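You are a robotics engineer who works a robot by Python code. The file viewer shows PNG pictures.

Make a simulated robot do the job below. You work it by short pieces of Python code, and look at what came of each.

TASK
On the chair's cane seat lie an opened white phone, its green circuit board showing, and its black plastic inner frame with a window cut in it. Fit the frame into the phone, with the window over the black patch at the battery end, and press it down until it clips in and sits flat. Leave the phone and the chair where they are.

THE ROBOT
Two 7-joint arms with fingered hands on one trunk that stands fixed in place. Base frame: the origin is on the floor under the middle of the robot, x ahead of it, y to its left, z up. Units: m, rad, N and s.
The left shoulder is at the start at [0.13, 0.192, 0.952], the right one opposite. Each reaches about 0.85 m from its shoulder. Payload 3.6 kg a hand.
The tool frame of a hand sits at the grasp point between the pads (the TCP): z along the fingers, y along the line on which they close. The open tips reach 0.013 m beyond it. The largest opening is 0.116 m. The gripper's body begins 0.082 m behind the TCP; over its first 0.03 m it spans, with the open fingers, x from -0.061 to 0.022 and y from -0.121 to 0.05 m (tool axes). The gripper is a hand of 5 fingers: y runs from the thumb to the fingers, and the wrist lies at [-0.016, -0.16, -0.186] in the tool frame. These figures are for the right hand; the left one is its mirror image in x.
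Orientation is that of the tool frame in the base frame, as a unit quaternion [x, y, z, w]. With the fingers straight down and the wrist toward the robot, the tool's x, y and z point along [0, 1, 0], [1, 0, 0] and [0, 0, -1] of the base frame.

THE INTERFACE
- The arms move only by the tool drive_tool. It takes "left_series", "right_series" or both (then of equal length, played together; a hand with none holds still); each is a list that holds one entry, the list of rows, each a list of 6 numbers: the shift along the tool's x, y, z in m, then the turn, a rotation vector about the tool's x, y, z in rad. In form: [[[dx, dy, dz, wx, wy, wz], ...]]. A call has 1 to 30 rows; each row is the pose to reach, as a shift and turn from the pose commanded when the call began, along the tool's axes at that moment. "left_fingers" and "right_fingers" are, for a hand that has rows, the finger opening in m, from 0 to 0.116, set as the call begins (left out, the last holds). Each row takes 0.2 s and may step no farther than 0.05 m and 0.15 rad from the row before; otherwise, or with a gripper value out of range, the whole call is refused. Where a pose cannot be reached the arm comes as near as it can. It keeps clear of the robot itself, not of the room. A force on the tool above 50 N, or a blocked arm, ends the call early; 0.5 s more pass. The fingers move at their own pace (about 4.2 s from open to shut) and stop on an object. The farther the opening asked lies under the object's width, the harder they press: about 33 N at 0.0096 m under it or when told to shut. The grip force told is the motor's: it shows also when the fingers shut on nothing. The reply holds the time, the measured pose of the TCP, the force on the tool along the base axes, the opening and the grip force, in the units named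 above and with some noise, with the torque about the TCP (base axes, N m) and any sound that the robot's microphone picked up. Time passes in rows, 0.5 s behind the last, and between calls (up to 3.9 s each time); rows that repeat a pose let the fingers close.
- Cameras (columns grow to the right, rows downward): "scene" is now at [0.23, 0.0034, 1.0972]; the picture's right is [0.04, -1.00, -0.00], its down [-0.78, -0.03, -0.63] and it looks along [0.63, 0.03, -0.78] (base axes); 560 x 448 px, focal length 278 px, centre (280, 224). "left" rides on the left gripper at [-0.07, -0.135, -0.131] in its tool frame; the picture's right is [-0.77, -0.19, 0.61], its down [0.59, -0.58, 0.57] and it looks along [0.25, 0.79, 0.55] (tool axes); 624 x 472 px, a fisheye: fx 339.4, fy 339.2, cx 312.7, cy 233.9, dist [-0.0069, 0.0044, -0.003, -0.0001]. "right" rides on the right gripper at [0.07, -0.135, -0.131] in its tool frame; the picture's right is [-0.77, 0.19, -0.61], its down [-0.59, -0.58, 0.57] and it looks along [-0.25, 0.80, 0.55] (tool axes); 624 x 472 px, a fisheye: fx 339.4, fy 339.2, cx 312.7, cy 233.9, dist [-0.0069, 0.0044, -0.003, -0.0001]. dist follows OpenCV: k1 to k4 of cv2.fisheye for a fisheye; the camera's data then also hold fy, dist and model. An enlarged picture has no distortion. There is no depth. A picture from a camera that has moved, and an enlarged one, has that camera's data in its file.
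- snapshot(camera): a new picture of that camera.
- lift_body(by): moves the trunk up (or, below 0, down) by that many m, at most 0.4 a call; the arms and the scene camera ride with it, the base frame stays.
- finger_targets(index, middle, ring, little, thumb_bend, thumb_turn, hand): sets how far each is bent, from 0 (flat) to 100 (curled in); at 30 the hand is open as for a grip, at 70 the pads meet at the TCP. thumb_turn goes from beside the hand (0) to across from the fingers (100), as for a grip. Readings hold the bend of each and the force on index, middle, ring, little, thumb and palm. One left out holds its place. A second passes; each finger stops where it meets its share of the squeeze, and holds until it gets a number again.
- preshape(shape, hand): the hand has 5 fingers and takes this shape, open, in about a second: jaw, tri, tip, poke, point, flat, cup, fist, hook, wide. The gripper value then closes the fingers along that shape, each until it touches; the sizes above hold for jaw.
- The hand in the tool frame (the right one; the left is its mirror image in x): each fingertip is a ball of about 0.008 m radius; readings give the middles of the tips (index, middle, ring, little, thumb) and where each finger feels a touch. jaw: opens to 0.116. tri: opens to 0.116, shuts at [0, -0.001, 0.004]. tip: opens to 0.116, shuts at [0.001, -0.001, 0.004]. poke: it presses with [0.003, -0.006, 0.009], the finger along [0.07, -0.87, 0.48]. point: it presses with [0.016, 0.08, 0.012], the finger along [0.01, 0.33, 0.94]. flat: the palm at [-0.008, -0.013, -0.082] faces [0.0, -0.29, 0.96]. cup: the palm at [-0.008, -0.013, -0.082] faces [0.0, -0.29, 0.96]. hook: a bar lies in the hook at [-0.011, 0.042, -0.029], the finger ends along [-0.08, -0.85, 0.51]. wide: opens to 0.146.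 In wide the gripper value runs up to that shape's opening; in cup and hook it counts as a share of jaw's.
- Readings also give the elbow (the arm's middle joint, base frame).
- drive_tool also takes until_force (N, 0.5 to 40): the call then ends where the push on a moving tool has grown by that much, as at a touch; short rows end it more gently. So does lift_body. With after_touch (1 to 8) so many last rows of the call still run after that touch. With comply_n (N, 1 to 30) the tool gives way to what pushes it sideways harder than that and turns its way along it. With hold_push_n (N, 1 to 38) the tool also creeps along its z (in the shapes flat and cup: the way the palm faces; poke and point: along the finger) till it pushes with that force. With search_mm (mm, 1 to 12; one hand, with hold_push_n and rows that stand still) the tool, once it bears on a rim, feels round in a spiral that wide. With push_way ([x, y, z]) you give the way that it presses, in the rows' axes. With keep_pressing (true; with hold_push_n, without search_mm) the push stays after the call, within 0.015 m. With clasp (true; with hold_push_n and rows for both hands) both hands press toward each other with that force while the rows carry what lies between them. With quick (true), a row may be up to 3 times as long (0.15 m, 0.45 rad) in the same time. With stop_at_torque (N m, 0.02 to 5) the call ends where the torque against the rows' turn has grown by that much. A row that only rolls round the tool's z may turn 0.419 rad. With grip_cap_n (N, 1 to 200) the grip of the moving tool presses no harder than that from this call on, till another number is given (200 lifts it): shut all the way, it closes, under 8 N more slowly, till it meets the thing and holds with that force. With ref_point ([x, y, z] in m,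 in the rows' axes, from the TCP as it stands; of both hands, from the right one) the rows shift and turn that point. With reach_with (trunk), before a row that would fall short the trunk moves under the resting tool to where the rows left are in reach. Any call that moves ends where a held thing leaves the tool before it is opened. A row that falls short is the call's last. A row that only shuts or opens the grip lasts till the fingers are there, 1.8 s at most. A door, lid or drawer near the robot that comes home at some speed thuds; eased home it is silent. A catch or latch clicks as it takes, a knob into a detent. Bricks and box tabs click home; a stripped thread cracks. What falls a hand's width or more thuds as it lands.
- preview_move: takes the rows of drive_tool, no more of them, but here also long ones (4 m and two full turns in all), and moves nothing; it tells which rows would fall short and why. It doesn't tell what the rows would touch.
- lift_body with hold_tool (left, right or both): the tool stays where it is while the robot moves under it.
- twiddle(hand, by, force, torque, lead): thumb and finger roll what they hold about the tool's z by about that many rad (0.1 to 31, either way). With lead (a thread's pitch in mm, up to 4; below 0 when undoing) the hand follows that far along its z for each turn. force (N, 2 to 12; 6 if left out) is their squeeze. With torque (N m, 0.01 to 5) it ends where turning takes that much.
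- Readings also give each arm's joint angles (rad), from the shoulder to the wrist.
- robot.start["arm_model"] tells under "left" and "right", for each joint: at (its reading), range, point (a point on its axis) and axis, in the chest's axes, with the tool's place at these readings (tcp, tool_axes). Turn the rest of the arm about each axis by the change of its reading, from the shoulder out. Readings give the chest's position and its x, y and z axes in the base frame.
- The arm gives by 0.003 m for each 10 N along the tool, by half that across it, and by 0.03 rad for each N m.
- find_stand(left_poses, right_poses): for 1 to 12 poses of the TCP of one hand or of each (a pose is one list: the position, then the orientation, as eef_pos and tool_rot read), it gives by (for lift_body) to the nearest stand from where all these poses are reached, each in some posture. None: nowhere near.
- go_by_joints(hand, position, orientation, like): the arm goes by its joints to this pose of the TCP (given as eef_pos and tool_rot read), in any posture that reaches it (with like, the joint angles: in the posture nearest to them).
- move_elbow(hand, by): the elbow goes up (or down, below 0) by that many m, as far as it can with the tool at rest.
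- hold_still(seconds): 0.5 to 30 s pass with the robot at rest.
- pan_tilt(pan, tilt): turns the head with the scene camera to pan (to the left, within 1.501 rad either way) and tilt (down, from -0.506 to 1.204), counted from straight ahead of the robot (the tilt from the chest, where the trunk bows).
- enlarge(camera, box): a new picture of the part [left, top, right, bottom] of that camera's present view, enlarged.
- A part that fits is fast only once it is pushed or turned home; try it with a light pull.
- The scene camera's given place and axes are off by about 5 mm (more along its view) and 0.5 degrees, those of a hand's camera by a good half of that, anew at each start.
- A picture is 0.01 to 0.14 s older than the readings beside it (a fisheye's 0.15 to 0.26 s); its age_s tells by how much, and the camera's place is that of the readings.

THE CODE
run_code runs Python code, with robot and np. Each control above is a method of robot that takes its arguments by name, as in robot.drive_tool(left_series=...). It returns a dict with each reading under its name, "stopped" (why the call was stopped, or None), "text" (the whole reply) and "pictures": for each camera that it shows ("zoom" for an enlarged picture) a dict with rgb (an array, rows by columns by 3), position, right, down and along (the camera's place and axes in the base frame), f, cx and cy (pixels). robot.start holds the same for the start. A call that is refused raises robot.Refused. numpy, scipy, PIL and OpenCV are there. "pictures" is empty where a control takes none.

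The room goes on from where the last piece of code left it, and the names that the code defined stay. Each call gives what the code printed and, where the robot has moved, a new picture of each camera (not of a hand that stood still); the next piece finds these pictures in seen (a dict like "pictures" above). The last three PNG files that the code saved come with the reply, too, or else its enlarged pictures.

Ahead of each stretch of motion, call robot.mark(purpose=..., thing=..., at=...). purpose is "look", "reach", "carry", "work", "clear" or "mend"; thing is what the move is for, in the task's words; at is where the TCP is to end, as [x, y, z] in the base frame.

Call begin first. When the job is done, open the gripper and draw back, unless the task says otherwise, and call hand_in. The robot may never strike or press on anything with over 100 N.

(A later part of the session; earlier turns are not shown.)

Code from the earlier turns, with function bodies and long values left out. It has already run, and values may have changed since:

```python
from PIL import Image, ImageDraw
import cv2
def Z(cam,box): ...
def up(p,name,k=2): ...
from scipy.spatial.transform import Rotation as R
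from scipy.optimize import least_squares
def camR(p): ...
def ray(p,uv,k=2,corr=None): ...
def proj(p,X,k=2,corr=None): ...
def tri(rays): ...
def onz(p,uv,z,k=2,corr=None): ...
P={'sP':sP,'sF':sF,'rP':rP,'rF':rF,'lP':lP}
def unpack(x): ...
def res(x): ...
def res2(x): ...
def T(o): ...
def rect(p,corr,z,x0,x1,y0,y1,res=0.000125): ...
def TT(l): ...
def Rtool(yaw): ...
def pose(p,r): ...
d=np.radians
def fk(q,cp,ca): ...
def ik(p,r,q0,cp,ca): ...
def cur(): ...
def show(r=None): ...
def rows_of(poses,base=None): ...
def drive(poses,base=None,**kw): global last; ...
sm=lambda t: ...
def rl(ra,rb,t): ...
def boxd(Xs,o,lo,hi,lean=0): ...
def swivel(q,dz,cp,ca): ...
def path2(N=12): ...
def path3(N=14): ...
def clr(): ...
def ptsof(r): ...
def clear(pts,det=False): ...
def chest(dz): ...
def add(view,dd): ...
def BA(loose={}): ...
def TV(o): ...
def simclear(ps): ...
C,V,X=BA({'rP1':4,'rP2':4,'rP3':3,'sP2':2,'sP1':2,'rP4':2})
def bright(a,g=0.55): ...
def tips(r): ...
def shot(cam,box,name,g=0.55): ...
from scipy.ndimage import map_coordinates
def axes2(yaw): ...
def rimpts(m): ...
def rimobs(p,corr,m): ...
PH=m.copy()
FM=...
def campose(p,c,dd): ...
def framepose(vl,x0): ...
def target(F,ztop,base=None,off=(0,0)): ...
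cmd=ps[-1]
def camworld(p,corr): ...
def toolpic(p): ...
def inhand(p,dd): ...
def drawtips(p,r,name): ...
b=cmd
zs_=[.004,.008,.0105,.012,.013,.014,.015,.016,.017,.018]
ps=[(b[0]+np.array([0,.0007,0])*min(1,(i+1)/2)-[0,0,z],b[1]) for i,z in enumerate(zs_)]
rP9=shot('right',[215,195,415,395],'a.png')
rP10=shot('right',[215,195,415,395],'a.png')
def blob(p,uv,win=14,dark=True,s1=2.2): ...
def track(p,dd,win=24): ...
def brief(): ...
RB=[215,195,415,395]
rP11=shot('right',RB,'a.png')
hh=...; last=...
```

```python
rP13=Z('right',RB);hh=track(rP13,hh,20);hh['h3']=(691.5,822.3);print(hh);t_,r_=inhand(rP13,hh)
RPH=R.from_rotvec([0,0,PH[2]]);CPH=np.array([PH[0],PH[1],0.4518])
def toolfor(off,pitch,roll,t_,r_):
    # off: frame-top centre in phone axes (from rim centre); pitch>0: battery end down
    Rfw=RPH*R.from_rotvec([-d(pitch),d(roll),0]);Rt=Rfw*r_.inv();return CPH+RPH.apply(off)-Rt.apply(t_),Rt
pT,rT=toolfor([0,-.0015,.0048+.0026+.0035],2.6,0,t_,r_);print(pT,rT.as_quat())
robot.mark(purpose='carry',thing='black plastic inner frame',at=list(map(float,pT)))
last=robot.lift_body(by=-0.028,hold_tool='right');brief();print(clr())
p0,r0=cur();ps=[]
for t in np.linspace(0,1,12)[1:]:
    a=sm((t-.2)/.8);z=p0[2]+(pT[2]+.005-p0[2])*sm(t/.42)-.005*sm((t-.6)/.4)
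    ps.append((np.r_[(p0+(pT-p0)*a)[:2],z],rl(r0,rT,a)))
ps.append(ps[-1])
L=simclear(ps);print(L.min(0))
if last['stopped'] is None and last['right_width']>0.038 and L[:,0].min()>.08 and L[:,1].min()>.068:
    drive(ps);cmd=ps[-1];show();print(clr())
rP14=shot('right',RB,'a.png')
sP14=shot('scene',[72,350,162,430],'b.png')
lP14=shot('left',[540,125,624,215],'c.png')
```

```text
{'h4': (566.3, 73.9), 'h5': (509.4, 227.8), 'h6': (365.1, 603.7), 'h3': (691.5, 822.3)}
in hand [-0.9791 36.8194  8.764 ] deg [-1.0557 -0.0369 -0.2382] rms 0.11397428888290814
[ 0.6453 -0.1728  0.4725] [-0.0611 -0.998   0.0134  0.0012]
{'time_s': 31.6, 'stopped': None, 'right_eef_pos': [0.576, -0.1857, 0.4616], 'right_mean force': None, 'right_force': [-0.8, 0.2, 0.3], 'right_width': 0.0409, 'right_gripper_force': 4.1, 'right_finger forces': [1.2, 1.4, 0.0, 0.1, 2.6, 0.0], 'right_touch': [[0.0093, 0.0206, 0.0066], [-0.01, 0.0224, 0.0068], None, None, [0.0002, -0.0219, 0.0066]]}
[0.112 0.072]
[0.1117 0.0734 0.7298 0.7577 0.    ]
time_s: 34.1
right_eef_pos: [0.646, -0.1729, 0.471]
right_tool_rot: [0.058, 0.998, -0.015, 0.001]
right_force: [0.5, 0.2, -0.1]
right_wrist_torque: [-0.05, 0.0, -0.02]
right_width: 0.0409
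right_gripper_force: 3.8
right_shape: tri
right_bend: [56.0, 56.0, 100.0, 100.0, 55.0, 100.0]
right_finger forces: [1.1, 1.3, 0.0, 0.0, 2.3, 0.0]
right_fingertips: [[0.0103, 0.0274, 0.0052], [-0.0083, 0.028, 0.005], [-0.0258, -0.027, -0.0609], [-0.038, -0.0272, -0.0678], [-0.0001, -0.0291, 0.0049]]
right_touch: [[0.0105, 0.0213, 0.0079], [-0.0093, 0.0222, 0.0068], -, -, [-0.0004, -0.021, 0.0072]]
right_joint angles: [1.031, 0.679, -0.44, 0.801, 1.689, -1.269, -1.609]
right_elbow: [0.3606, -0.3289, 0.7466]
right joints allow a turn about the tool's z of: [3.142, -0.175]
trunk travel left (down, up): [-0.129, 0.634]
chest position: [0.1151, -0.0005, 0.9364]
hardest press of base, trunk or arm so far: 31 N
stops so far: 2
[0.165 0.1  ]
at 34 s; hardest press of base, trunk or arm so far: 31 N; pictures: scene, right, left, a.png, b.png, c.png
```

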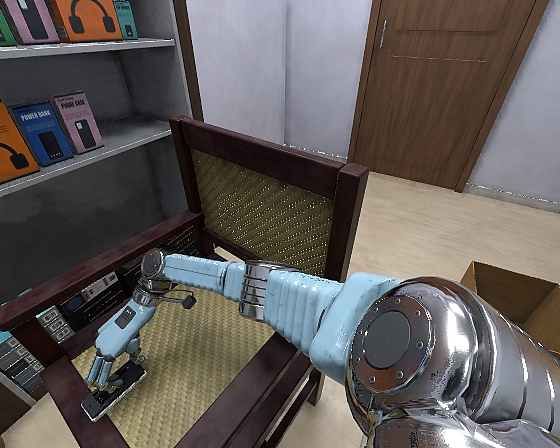

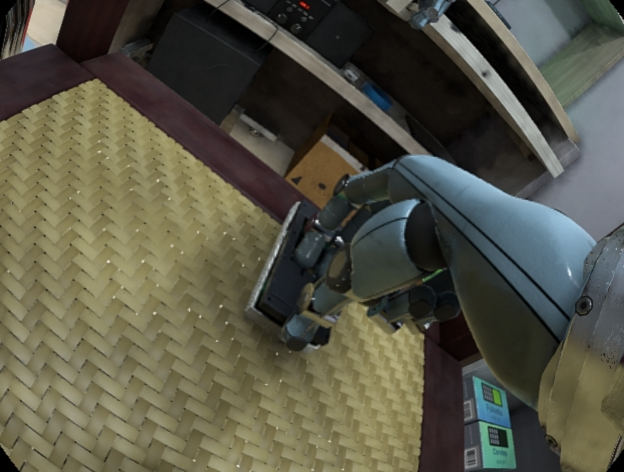

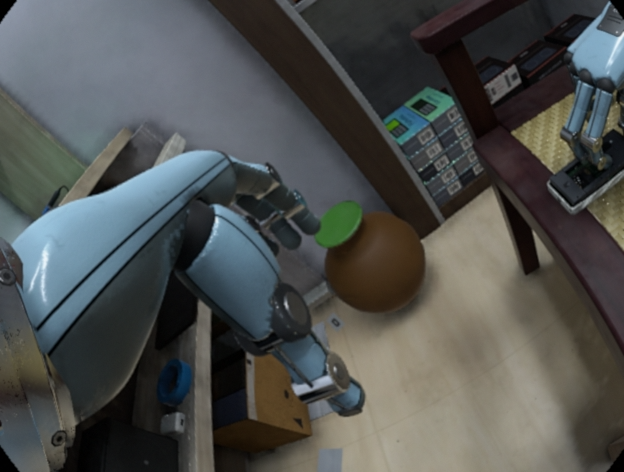

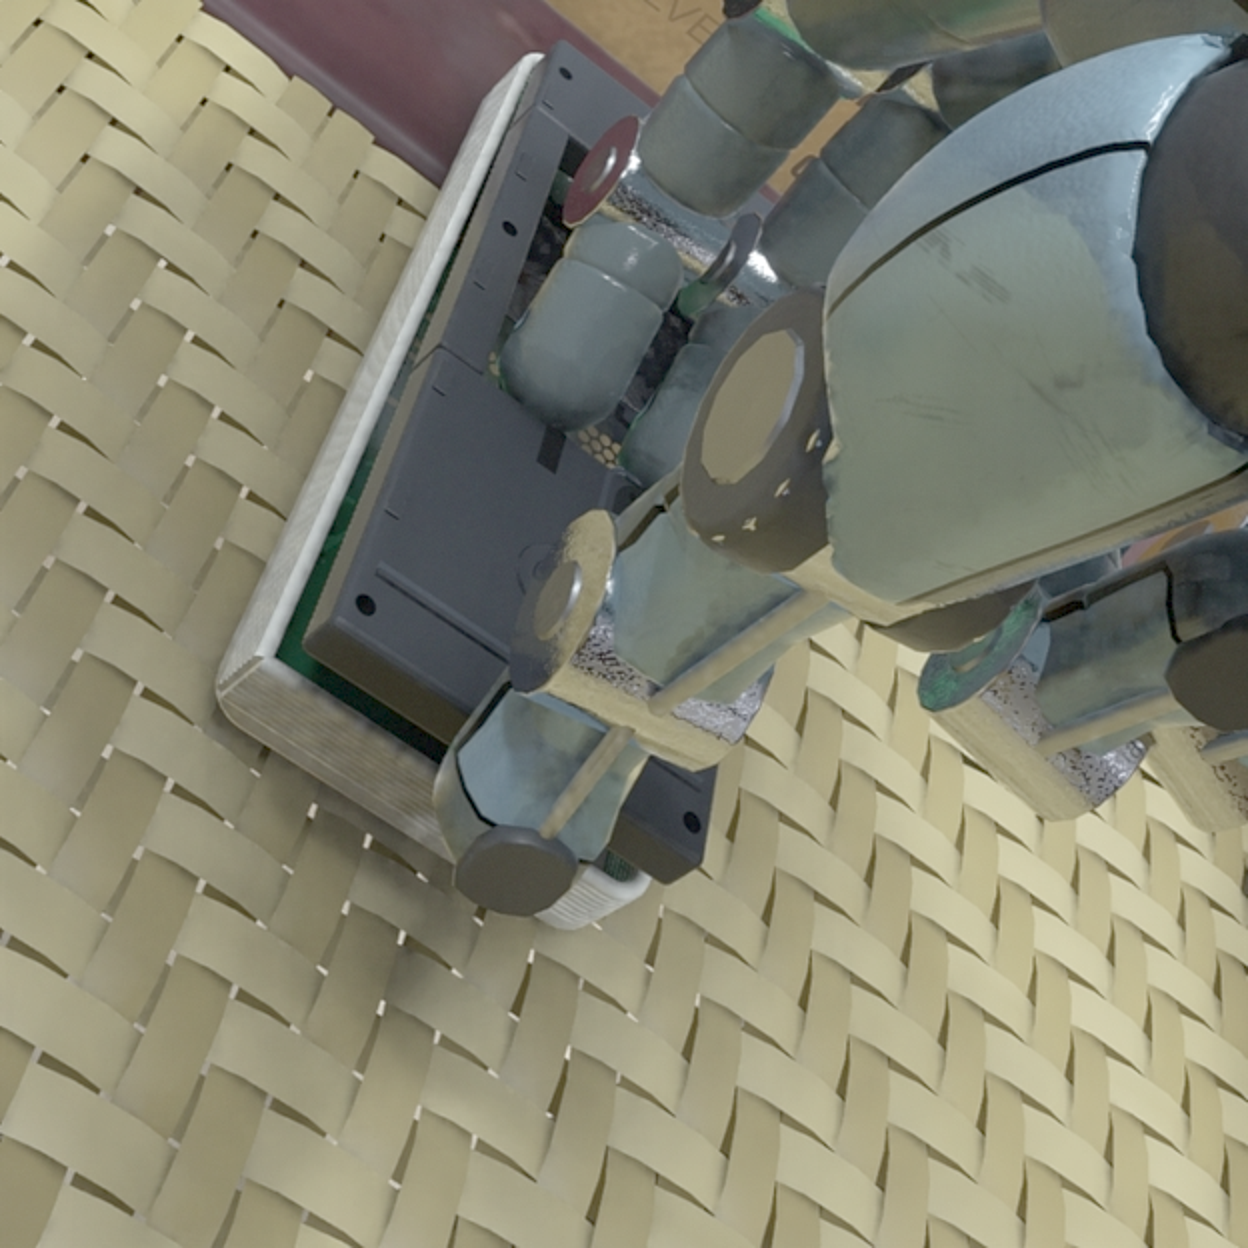

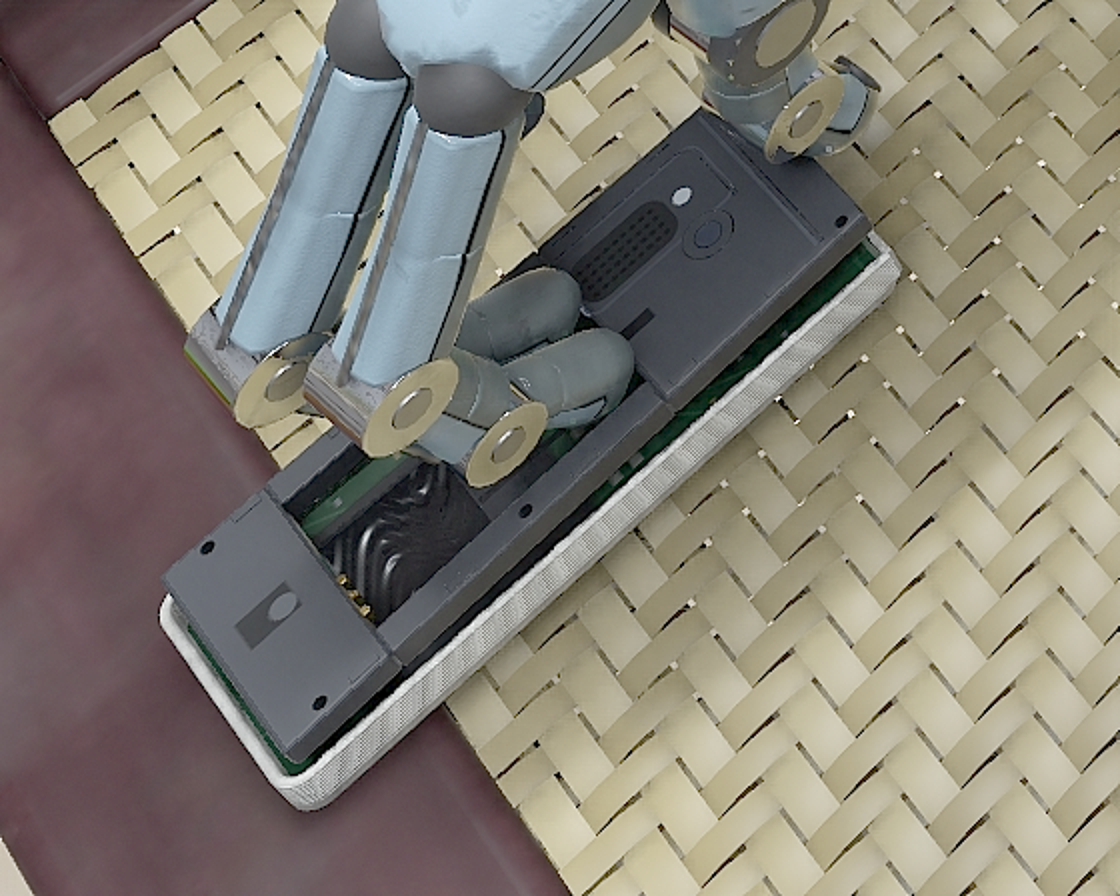

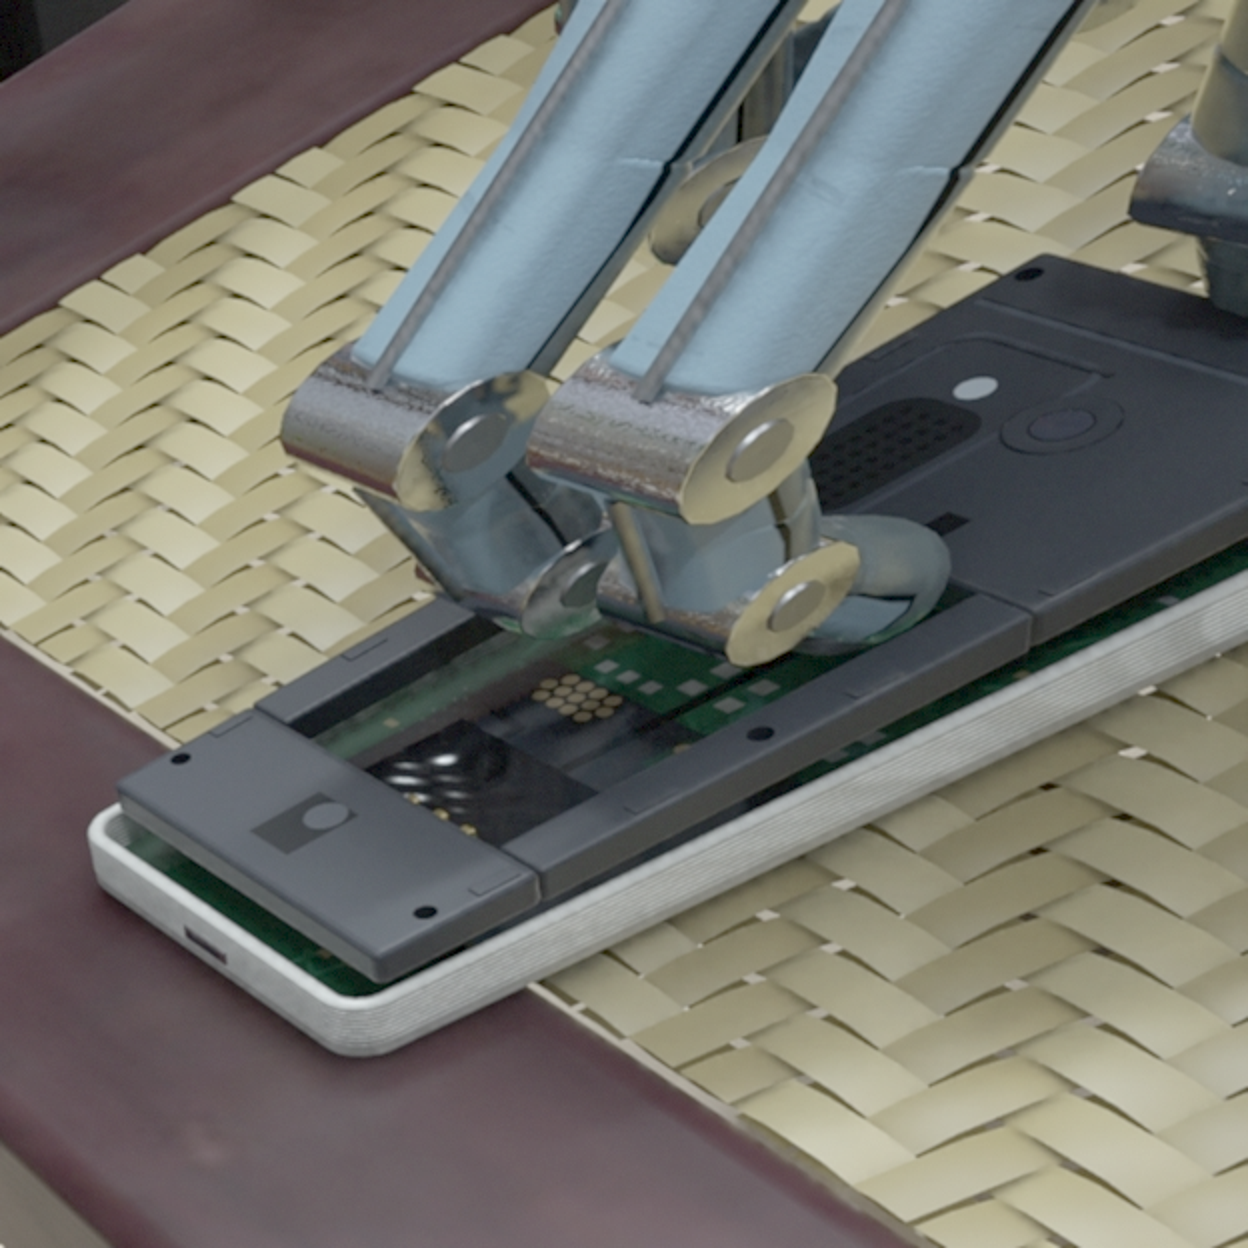

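```python
RT=0.0008
def sil(o,x,t):
    v=x-o;n=np.cross(v,t);n/=np.linalg.norm(n)
    return n if n[2]>0 else -n
def edgeobs(p,corr,m,sel=None,rng_=.002,thr=25):
    g=bright(p['rgb']).min(2).astype(float);o,_=camworld(p,corr);out=[]
    for i,(x,n,t) in enumerate(rimpts(m)):
        if sel is not None and i not in sel: continue
        up_=sil(o,x,t);s_=RT+np.linspace(-rng_,rng_,81)
        Q=x+s_[:,None,None]*up_+np.linspace(-.001,.001,7)[None,:,None]*t;uv=proj(p,Q,1,corr)
        if uv.min()<2 or uv[...,0].max()>g.shape[1]-2 or uv[...,1].max()>g.shape[0]-2: continue
        v=map_coordinates(g,[uv[...,1]-.5,uv[...,0]-.5],order=1).mean(1)
        from scipy.ndimage import gaussian_filter1d as gf
        dv=-gf(v,3,order=1);k=dv.argmax()
        if k<8 or k>72 or v[k-8]-v[k+8]<thr or v[k-8]<105: continue
        kk=k+(dv[k-1]-dv[k+1])/(2*(dv[k-1]-2*dv[k]+dv[k+1]))
        out.append((i,uv[0,3]+(uv[-1,3]-uv[0,3])*kk/80))
    return out
def edgeres(p,corr,m,O):
    rp=rimpts(m);r=[]
    for i,uv in O:
        o,dd=ray(p,uv,1,corr);n=np.cross(dd,rp[i][2]);n/=np.linalg.norm(n);n=n if n[2]>0 else -n
        r.append(((o-rp[i][0])@n-RT)*1000)
    return np.array(r)
m=PH.copy();m[5]=.4511
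vs=['sP','rP','lP','rP1','sP1','lP4']
for it in range(2):
    O={v:edgeobs(P[v],C[v[0]]+V[v],m,rng_=.0012) for v in vs}
    s=least_squares(lambda m:np.concatenate([edgeres(P[v],C[v[0]]+V[v],m,O[v]) for v in vs]+[(m[3:5]-PH[3:5])*1000]),m,loss='soft_l1',f_scale=.05,x_scale=.001);m=s.x
    print(m*1000,np.degrees(m[2]),np.median(abs(s.fun)),{v:len(O[v]) for v in vs})
PE=m.copy()
NEAR=list(range(0,15));CAMEND=list(range(15,24));FAR=list(range(24,39));BAT=list(range(39,48))
def joint(vl,x0,m=None,draw=True):
    m=PE if m is None else m
    n=len(vl);x=np.r_[x0,np.zeros(6*n)]
    for it,rg in enumerate((.004,.002,.0012)):
        Os=[edgeobs(p,C[c]+x[6+6*i:12+6*i],m,sel,rg) for i,(p,c,dd,sel) in enumerate(vl)]
        def f(x):
            r=[];Rr=R.from_rotvec(x[3:6])
            for i,(p,c,dd,sel) in enumerate(vl):
                v=x[6+6*i:12+6*i];r.append(v/np.array([.001]*3+[.004]*3))
                r.append((proj(p,x[:3]+Rr.apply([FM[k] for k in dd]),2,C[c]+v)-np.array(list(dd.values()))-.5).ravel()/.7)
                r.append(edgeres(p,C[c]+v,m,Os[i])/.1)
            return np.concatenate(r)
        s=least_squares(f,x,loss='soft_l1',f_scale=1.5,x_scale=.001);x=s.x
    print('n edges',[len(o) for o in Os],'rms',s.fun.std().round(2),'sd',np.sqrt(np.diag(np.linalg.inv(s.jac.T@s.jac)))[:3]*1000);print(x[6:].reshape(-1,6))
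    Rp=R.from_rotvec([0,0,m[2]]);c0=np.array([m[0],m[1],m[5]+RT]);Rr=R.from_rotvec(x[3:6])
    print('centre',Rp.inv().apply(x[:3]-c0)*1000,'deg',np.degrees((Rp.inv()*Rr).as_rotvec()))
    for nm,y in (('battery end',.05795),('camera end',-.05795)):
        print(nm,'bottom edge offset mm',(Rp.inv().apply(x[:3]+Rr.apply([0,y,-.005])-c0)-[0,y,0])*1000)
    return x
rP14=Z('right',RB);hh=track(rP14,hh,12)
ds=track(sP14,dict(h1=(208,548),h4=(320,703),h5=(526,511),h6=(842,220)),10);ds['fl']=(682,196)
dl=track(lP14,dict(h1=(180,759),h4=(426,912),h5=(761,734),h3=(1029,273)),10);dl['fl']=(976,388);print(hh,ds,dl)
x14=joint([(rP14,'r',hh,NEAR+[15,16,17]),(sP14,'s',ds,NEAR+BAT),(lP14,'l',dl,NEAR+BAT)],np.r_[PH[0],PH[1],.462,-.045,0,PH[2]])
```

```text
[ 650.8251 -135.032  -126.9574   50.2371  118.5588  451.5449] -7.274125721285979 0.06871725982989993 {'sP': 48, 'rP': 48, 'lP': 39, 'rP1': 48, 'sP1': 48, 'lP4': 26}
[ 650.8271 -135.0317 -126.9338   50.2358  118.5544  451.5437] -7.272769130246968 0.06597796944905017 {'sP': 48, 'rP': 48, 'lP': 39, 'rP1': 48, 'sP1': 48, 'lP4': 26}
{'h4': (565.2, 73.0), 'h5': (509.1, 227.5), 'h6': (363.8, 603.0), 'h3': (691.0, 820.9)} {'h1': (207.7, 547.0), 'h4': (319.4, 702.4), 'h5': (525.7, 510.1), 'h6': (841.0, 220.9), 'fl': (682, 196)} {'h1': (180.5, 758.3), 'h4': (425.5, 912.1), 'h5': (764.2, 733.0), 'h3': (1028.6, 273.9), 'fl': (976, 388)}
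n edges [15, 24, 22] rms 1.35 sd [0.1069 0.093  0.2284]
[[-0.0014 -0.0005 -0.0016 -0.0017 -0.0001  0.0126]
 [-0.0006  0.0005  0.0002 -0.0009  0.0019  0.0033]
 [-0.0012  0.0004 -0.0003  0.0047 -0.0009  0.0034]]
centre [-1.0401 -2.1793 11.4998] deg [-2.3932  0.0419  0.1805]
battery end bottom edge offset mm [-1.2268 -2.4389  4.0844]
camera end bottom edge offset mm [-0.86   -2.3372  8.9239]
at 34 s; hardest press of base, trunk or arm so far: 31 N; pictures: 093_zoom.png
```

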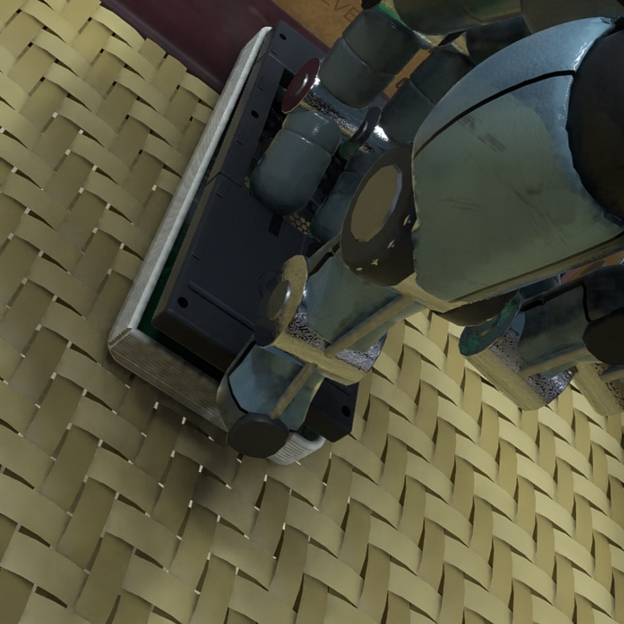

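```python
from scipy.ndimage import gaussian_filter1d as gf
def edgeobs(p,corr,m,sel=None,rng_=.002,thr=18):
    g=bright(p['rgb']).min(2).astype(float);o,_=camworld(p,corr);out=[]
    for i,(x,n,t) in enumerate(rimpts(m)):
        if sel is not None and i not in sel: continue
        up_=sil(o,x,t);s_=RT+np.linspace(-rng_,rng_,81)
        Q=x+s_[:,None,None]*up_+np.linspace(-.001,.001,7)[None,:,None]*t;uv=proj(p,Q,1,corr)
        if uv.min()<2 or uv[...,0].max()>g.shape[1]-2 or uv[...,1].max()>g.shape[0]-2: continue
        v=map_coordinates(g,[uv[...,1]-.5,uv[...,0]-.5],order=1).mean(1)
        dv=-gf(v,3,order=1);k=dv.argmax()
        if k<8 or k>72 or v[k-8]-v[k+8]<thr or v[k-8]<70: continue
        kk=k+(dv[k-1]-dv[k+1])/(2*(dv[k-1]-2*dv[k]+dv[k+1]))
        out.append((i,uv[0,3]+(uv[-1,3]-uv[0,3])*kk/80))
    return out
def overlay(vl,x,m=None,names='abc'):
    m=PE if m is None else m;Rr=R.from_rotvec(x[3:6]);ex,ey=axes2(m[2]);c0=np.array([m[0],m[1],m[5]])
    for i,(p,c,dd,sel) in enumerate(vl):
        cr=C[c]+x[6+6*i:12+6*i];im=Image.fromarray(bright(p['rgb'])).resize((p['rgb'].shape[1]*2,p['rgb'].shape[0]*2),Image.BICUBIC);dr=ImageDraw.Draw(im)
        S=[(-1,-1),(1,-1),(1,1),(-1,1),(-1,-1)]
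        dr.line([tuple(proj(p,c0+a*ex*m[3]/2+b*ey*m[4]/2,2,cr)) for a,b in S],fill='red')
        for z in (-.0002,-.005): dr.line([tuple(proj(p,x[:3]+Rr.apply([a*.02375,b*.05795,z]),2,cr)) for a,b in S],fill='cyan')
        for j,uv in edgeobs(p,cr,m,sel,.0012): dr.ellipse([uv[0]*2-2,uv[1]*2-2,uv[0]*2+2,uv[1]*2+2],fill='magenta')
        for n in X:
            if n[0]=='b': u,v=proj(p,X[n],2,cr);dr.ellipse([u-3,v-3,u+3,v+3],outline='orange')
        im.save(names[i]+'.png')
dl['h5']=(761,734)
vl=[(rP14,'r',hh,NEAR+[15,16,17,18]),(sP14,'s',ds,NEAR+BAT),(lP14,'l',dl,NEAR+BAT)]
x14=joint(vl,np.r_[PH[0],PH[1],.462,-.045,0,PH[2]]);overlay(vl,x14)
```

```text
n edges [17, 24, 22] rms 1.3 sd [0.0674 0.0745 0.1355]
[[-0.0019 -0.0001 -0.0017 -0.0022  0.0009  0.0111]
 [-0.0005  0.0004  0.0003 -0.001   0.0018  0.0033]
 [-0.0006  0.0001 -0.0001  0.0042 -0.0017  0.0041]]
centre [-0.7906 -2.3238 10.9537] deg [-2.3088 -0.161   0.1936]
battery end bottom edge offset mm [-0.9687 -2.5726  3.6229]
camera end bottom edge offset mm [-0.5838 -2.4778  8.2925]
at 34 s; hardest press of base, trunk or arm so far: 31 N; pictures: a.png, b.png, c.png
```

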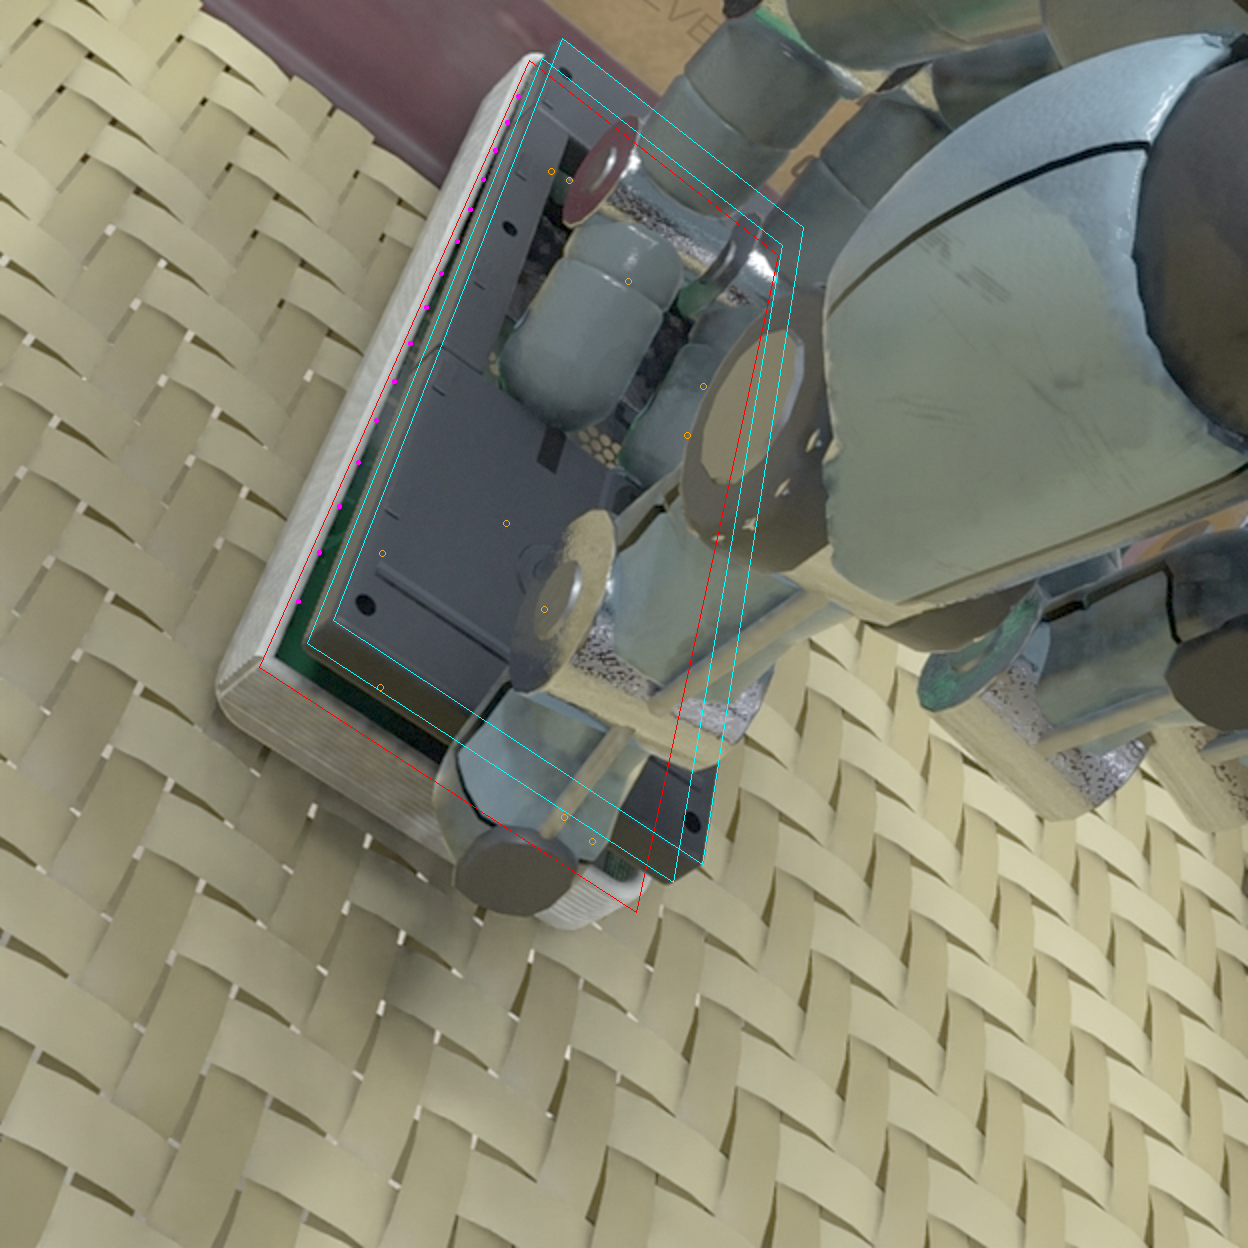

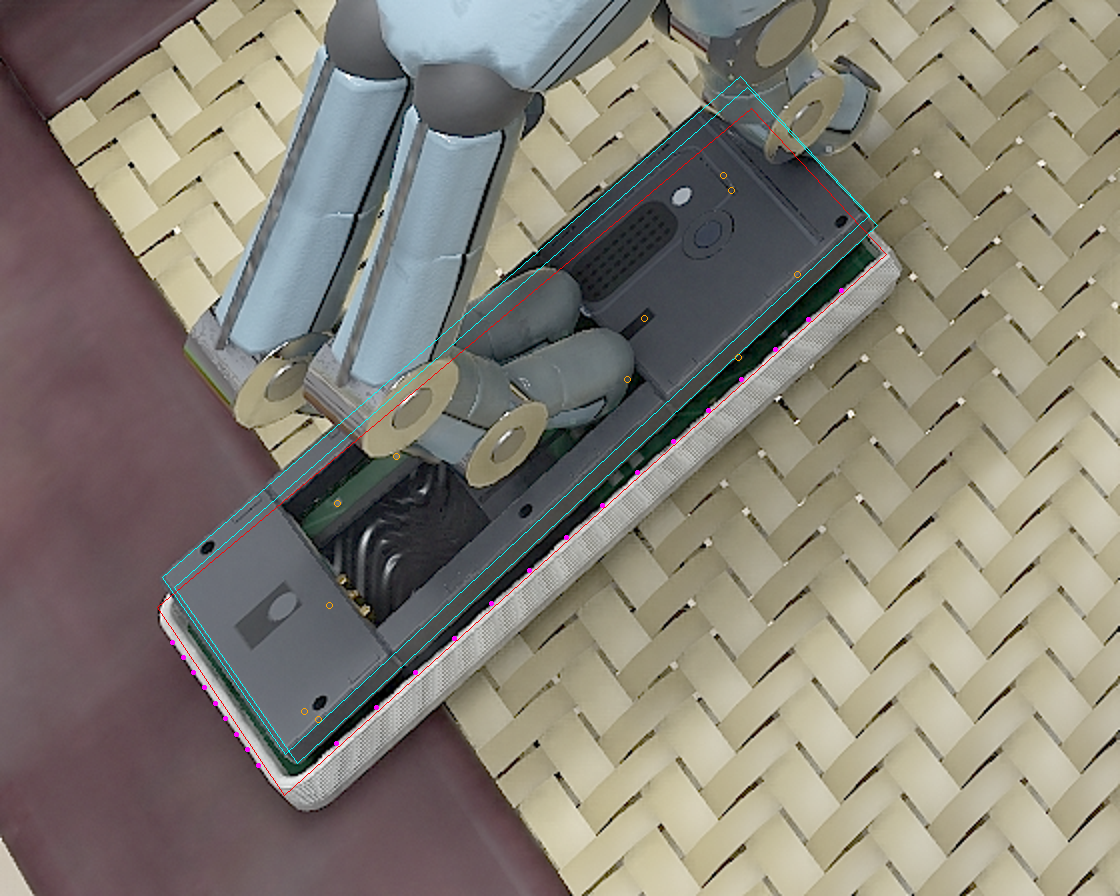

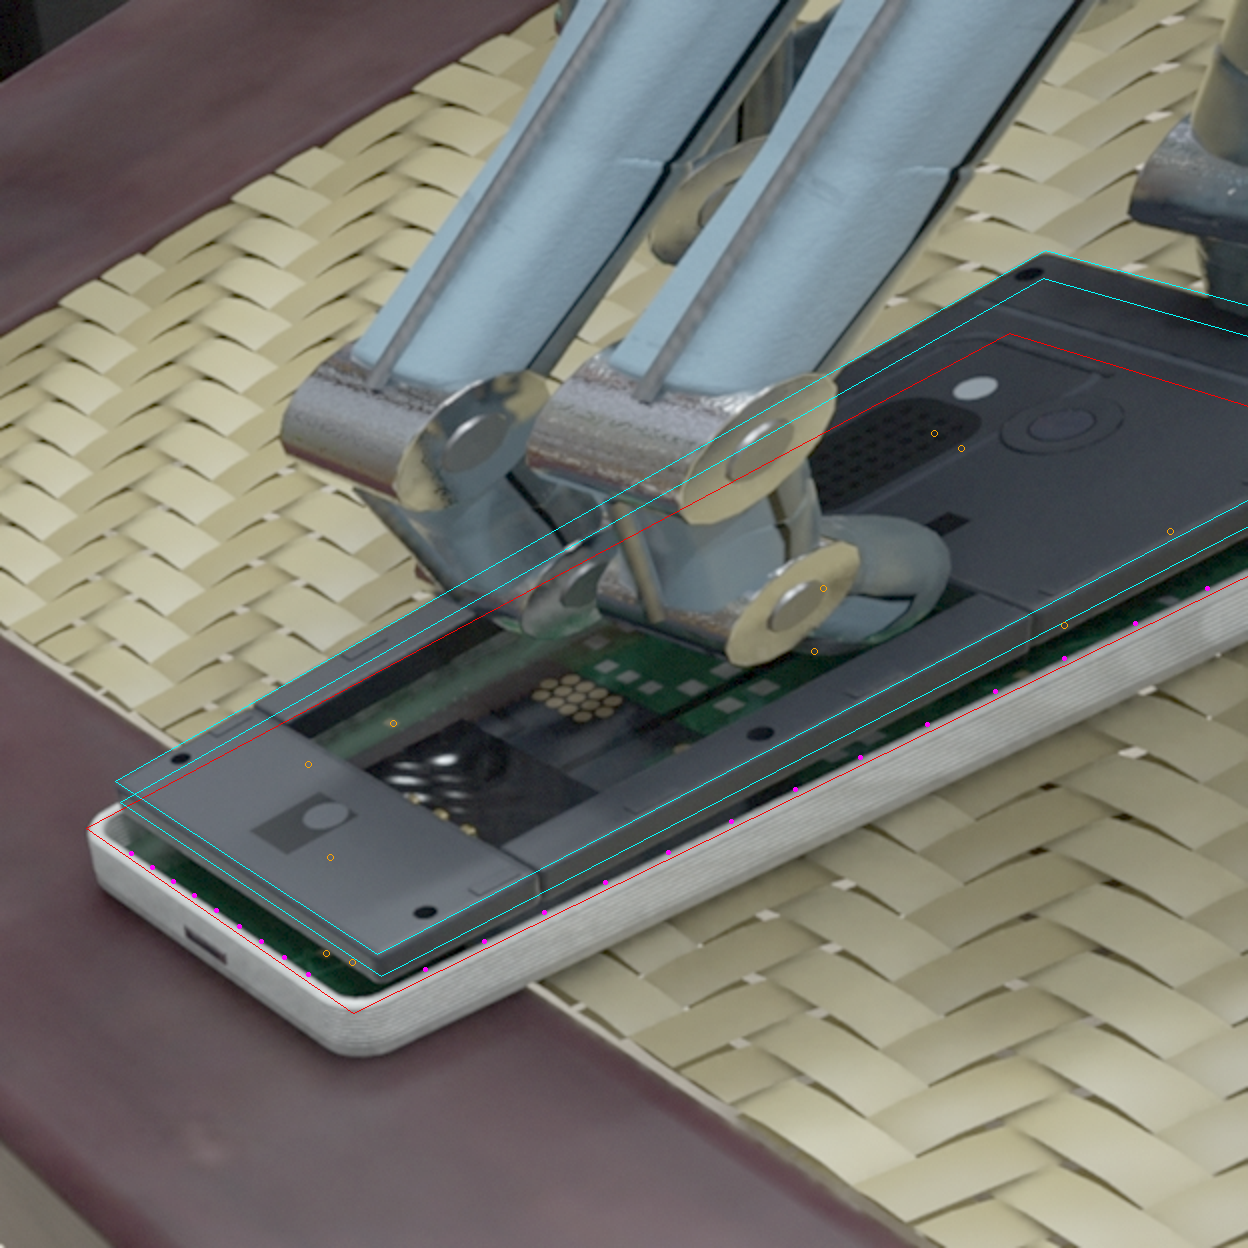

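```python
KC,e=TV({'sP':(944,622),'rP':(936,990),'rP1':(953,753),'rP4':(638,947)});print(KC,e);X['k']=KC
def vedge(p,u,v0,v1):
    g=bright(p['rgb'])[...,0].astype(float);vs=np.arange(v0,v1,.5)
    val=np.mean([map_coordinates(g,[(vs+k*.66)/2-.5,np.full_like(vs,(u+k)/2-.5)],order=1) for k in range(-8,9,2)],0)
    k=gf(val,5,order=1).argmax();return np.array([u,vs[k]])/2
def joint(vl,x0,m=None):
    m=PE if m is None else m
    n=len(vl);x=np.r_[x0,np.zeros(6*n)] if len(x0)==6 else x0.copy()
    for it,rg in enumerate((.003,.002,.0012)):
        Os=[edgeobs(v[0],C[v[1]]+x[6+6*i:12+6*i],m,v[3],rg)+v[4] for i,v in enumerate(vl)]
        def f(x,parts=False):
            r=[];Rr=R.from_rotvec(x[3:6])
            for i,(p,c,dd,sel,ex,pp) in enumerate(vl):
                v=x[6+6*i:12+6*i];r.append(v/np.array([.001]*3+[.004]*3))
                r.append((proj(p,x[:3]+Rr.apply([FM[k] for k in dd]),2,C[c]+v)-np.array(list(dd.values()))-.5).ravel()/.7)
                r.append(edgeres(p,C[c]+v,m,Os[i])/.1)
                if pp: r.append((proj(p,np.array([X[k] for k in pp]),2,C[c]+v)-np.array(list(pp.values()))-.5).ravel()/1.2)
            return r if parts else np.concatenate(r)
        s=least_squares(f,x,loss='soft_l1',f_scale=1.5,x_scale=.001);x=s.x
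    print('n edges',[len(o) for o in Os],'rms',[float(np.sqrt((a**2).mean()).round(1)) for a in f(x,True)],'sd',np.sqrt(np.diag(np.linalg.inv(s.jac.T@s.jac)))[:3]*1000);print(x[6:].reshape(-1,6))
    Rp=R.from_rotvec([0,0,m[2]]);c0=np.array([m[0],m[1],m[5]+RT]);Rr=R.from_rotvec(x[3:6])
    print('centre',Rp.inv().apply(x[:3]-c0)*1000,'deg',np.degrees((Rp.inv()*Rr).as_rotvec()))
    for nm,y in (('battery end',.05795),('camera end',-.05795)):
        print(nm,'bottom edge offset mm',(Rp.inv().apply(x[:3]+Rr.apply([0,y,-.006])-c0)-[0,y,0])*1000)
    return x
ex=[(16,vedge(rP14,u,667+(u-290)*.665-15,667+(u-290)*.665+15)) for u in (300,325,350,375,400,420)];print([e[1]*2 for e in ex])
vl=[(rP14,'r',hh,NEAR,ex,dict(k=(263,657))),(sP14,'s',ds,NEAR+BAT,[],dict(k=(891,250),b8=(338,501))),(lP14,'l',dl,NEAR+BAT,[],dict(b7=(391,722)))]
x14=joint(vl,np.r_[PH[0],PH[1],.462,-.045,0,PH[2]]);overlay([v[:4] for v in vl[:1]],x14)
```

```text
[ 0.6186 -0.1912  0.4513] [0.1684 0.0709 0.1709 0.1908]
[array([300.  , 674.15]), array([325.   , 690.275]), array([350. , 706.4]), array([375.   , 723.025]), array([400.  , 739.15]), array([420.  , 752.45])]
n edges [21, 24, 22] rms [1.7, 1.3, 0.6, 4.8, 0.6, 4.7, 0.9, 1.6, 0.7, 1.0, 0.5, 1.3] sd [0.0624 0.0735 0.1286]
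[[-0.0026  0.0005 -0.002  -0.0024  0.0024  0.0095]
 [-0.0007  0.0006  0.0009 -0.0012  0.0016  0.0034]
 [ 0.0002 -0.0004  0.0007  0.0032 -0.0017  0.0045]]
centre [-0.4555 -2.5447 10.215 ] deg [-2.1754 -0.2856  0.2617]
battery end bottom edge offset mm [-0.6842 -2.8147  2.019 ]
camera end bottom edge offset mm [-0.1659 -2.73    6.4198]
at 34 s; hardest press of base, trunk or arm so far: 31 N; pictures: a.png
```

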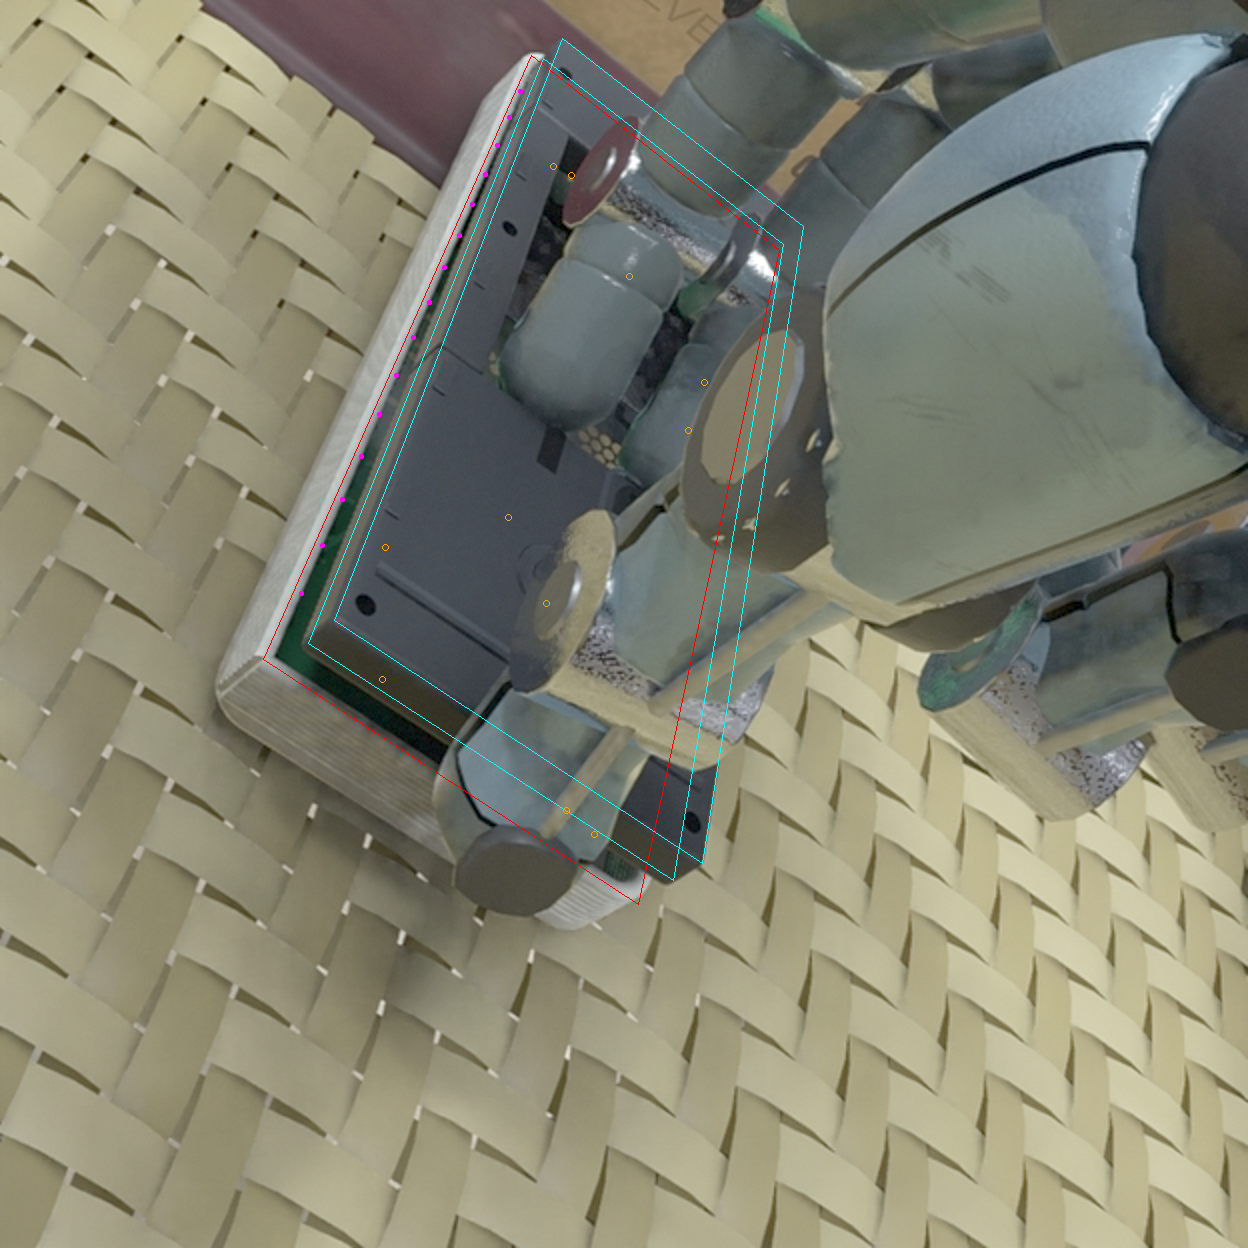

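```python
last=robot.hold_still(seconds=0.5);brief()
SB=[72,350,162,430];LB=[540,125,624,215]
def measure(xprev,shift=(0,0,0),draw=True):
    global pics
    pics=[Z('right',RB),Z('scene',SB),Z('left',LB)];x=xprev.copy();x[:3]+=shift;Rr=R.from_rotvec(x[3:6])
    pred=lambda i,c,ns:{n:tuple(proj(pics[i],x[:3]+Rr.apply(FM[n]),2,C[c]+x[6+6*i:12+6*i])) for n in ns}
    dr_=track(pics[0],hh,24);ds=track(pics[1],pred(1,'s',['h1','h4','h5','h6']),20);dl=track(pics[2],pred(2,'l',['h1','h4','h5','h3']),24)
    # camera-end rim edge in the hand camera
    ex_,ey_=axes2(PE[2]);c0=np.array([PE[0],PE[1],PE[5]+.0011]);ex=[]
    for a in (-.019,-.016,-.013,-.010,-.007):
        u,v=proj(pics[0],c0+ex_*a-ey_*PE[4]/2,2,C['r']+x[6:12]);ex.append((16,vedge(pics[0],u,v-16,v+16)))
    print(dr_,ds,dl,[e[1]*2 for e in ex])
    vl=[(pics[0],'r',dr_,NEAR,ex,{}),(pics[1],'s',ds,NEAR+BAT,[],{}),(pics[2],'l',dl,NEAR+BAT,[],{})]
    x=joint(vl,x)
    if draw: overlay([v[:4] for v in vl],x)
    return x,vl
x15,vl=measure(x14)
```

```text
{'time_s': 34.6, 'stopped': None, 'right_eef_pos': [0.6458, -0.1733, 0.4708], 'right_mean force': [-0.21, 0.55, -0.24], 'right_force': [0.6, -0.9, -0.2], 'right_width': 0.0412, 'right_gripper_force': 4.0, 'right_finger forces': [1.2, 1.3, 0.1, 0.0, 2.6, 0.0], 'right_touch': [[0.0081, 0.023, 0.0066], [-0.0095, 0.0225, 0.0075], None, None, [-0.0004, -0.0211, 0.0069]]}
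{'h4': (566.0, 73.8), 'h5': (508.5, 227.5), 'h6': (363.7, 603.3), 'h3': (690.5, 820.6)} {'h1': (208.1, 538.9), 'h4': (316.0, 698.2), 'h5': (523.0, 509.9), 'h6': (841.9, 224.1)} {'h1': (171.1, 759.1), 'h4': (413.3, 913.1), 'h5': (750.3, 734.6), 'h3': (1017.5, 276.1)} [array([320.3633, 696.0306]), array([343.7783, 711.3904]), array([367.0127, 726.6317]), array([390.0684, 741.7558]), array([412.9475, 756.764 ])]
n edges [20, 24, 22] rms [1.3, 0.4, 0.3, 0.4, 4.9, 0.8, 0.8, 1.8, 0.5] sd [0.0593 0.0656 0.1183]
[[-0.0009 -0.0001 -0.0005 -0.0042 -0.0003  0.0115]
 [-0.0007  0.0004  0.0003 -0.0003  0.0014  0.0022]
 [-0.0004  0.0003  0.0009  0.0052 -0.0003  0.0037]]
centre [ 0.2598 -2.052  10.2222] deg [-2.4659 -0.2787 -0.0144]
battery end bottom edge offset mm [ 0.3096 -2.3638  1.7346]
camera end bottom edge offset mm [ 0.2683 -2.2565  6.7211]
at 35 s; hardest press of base, trunk or arm so far: 31 N; pictures: scene, a.png, b.png, c.png
```

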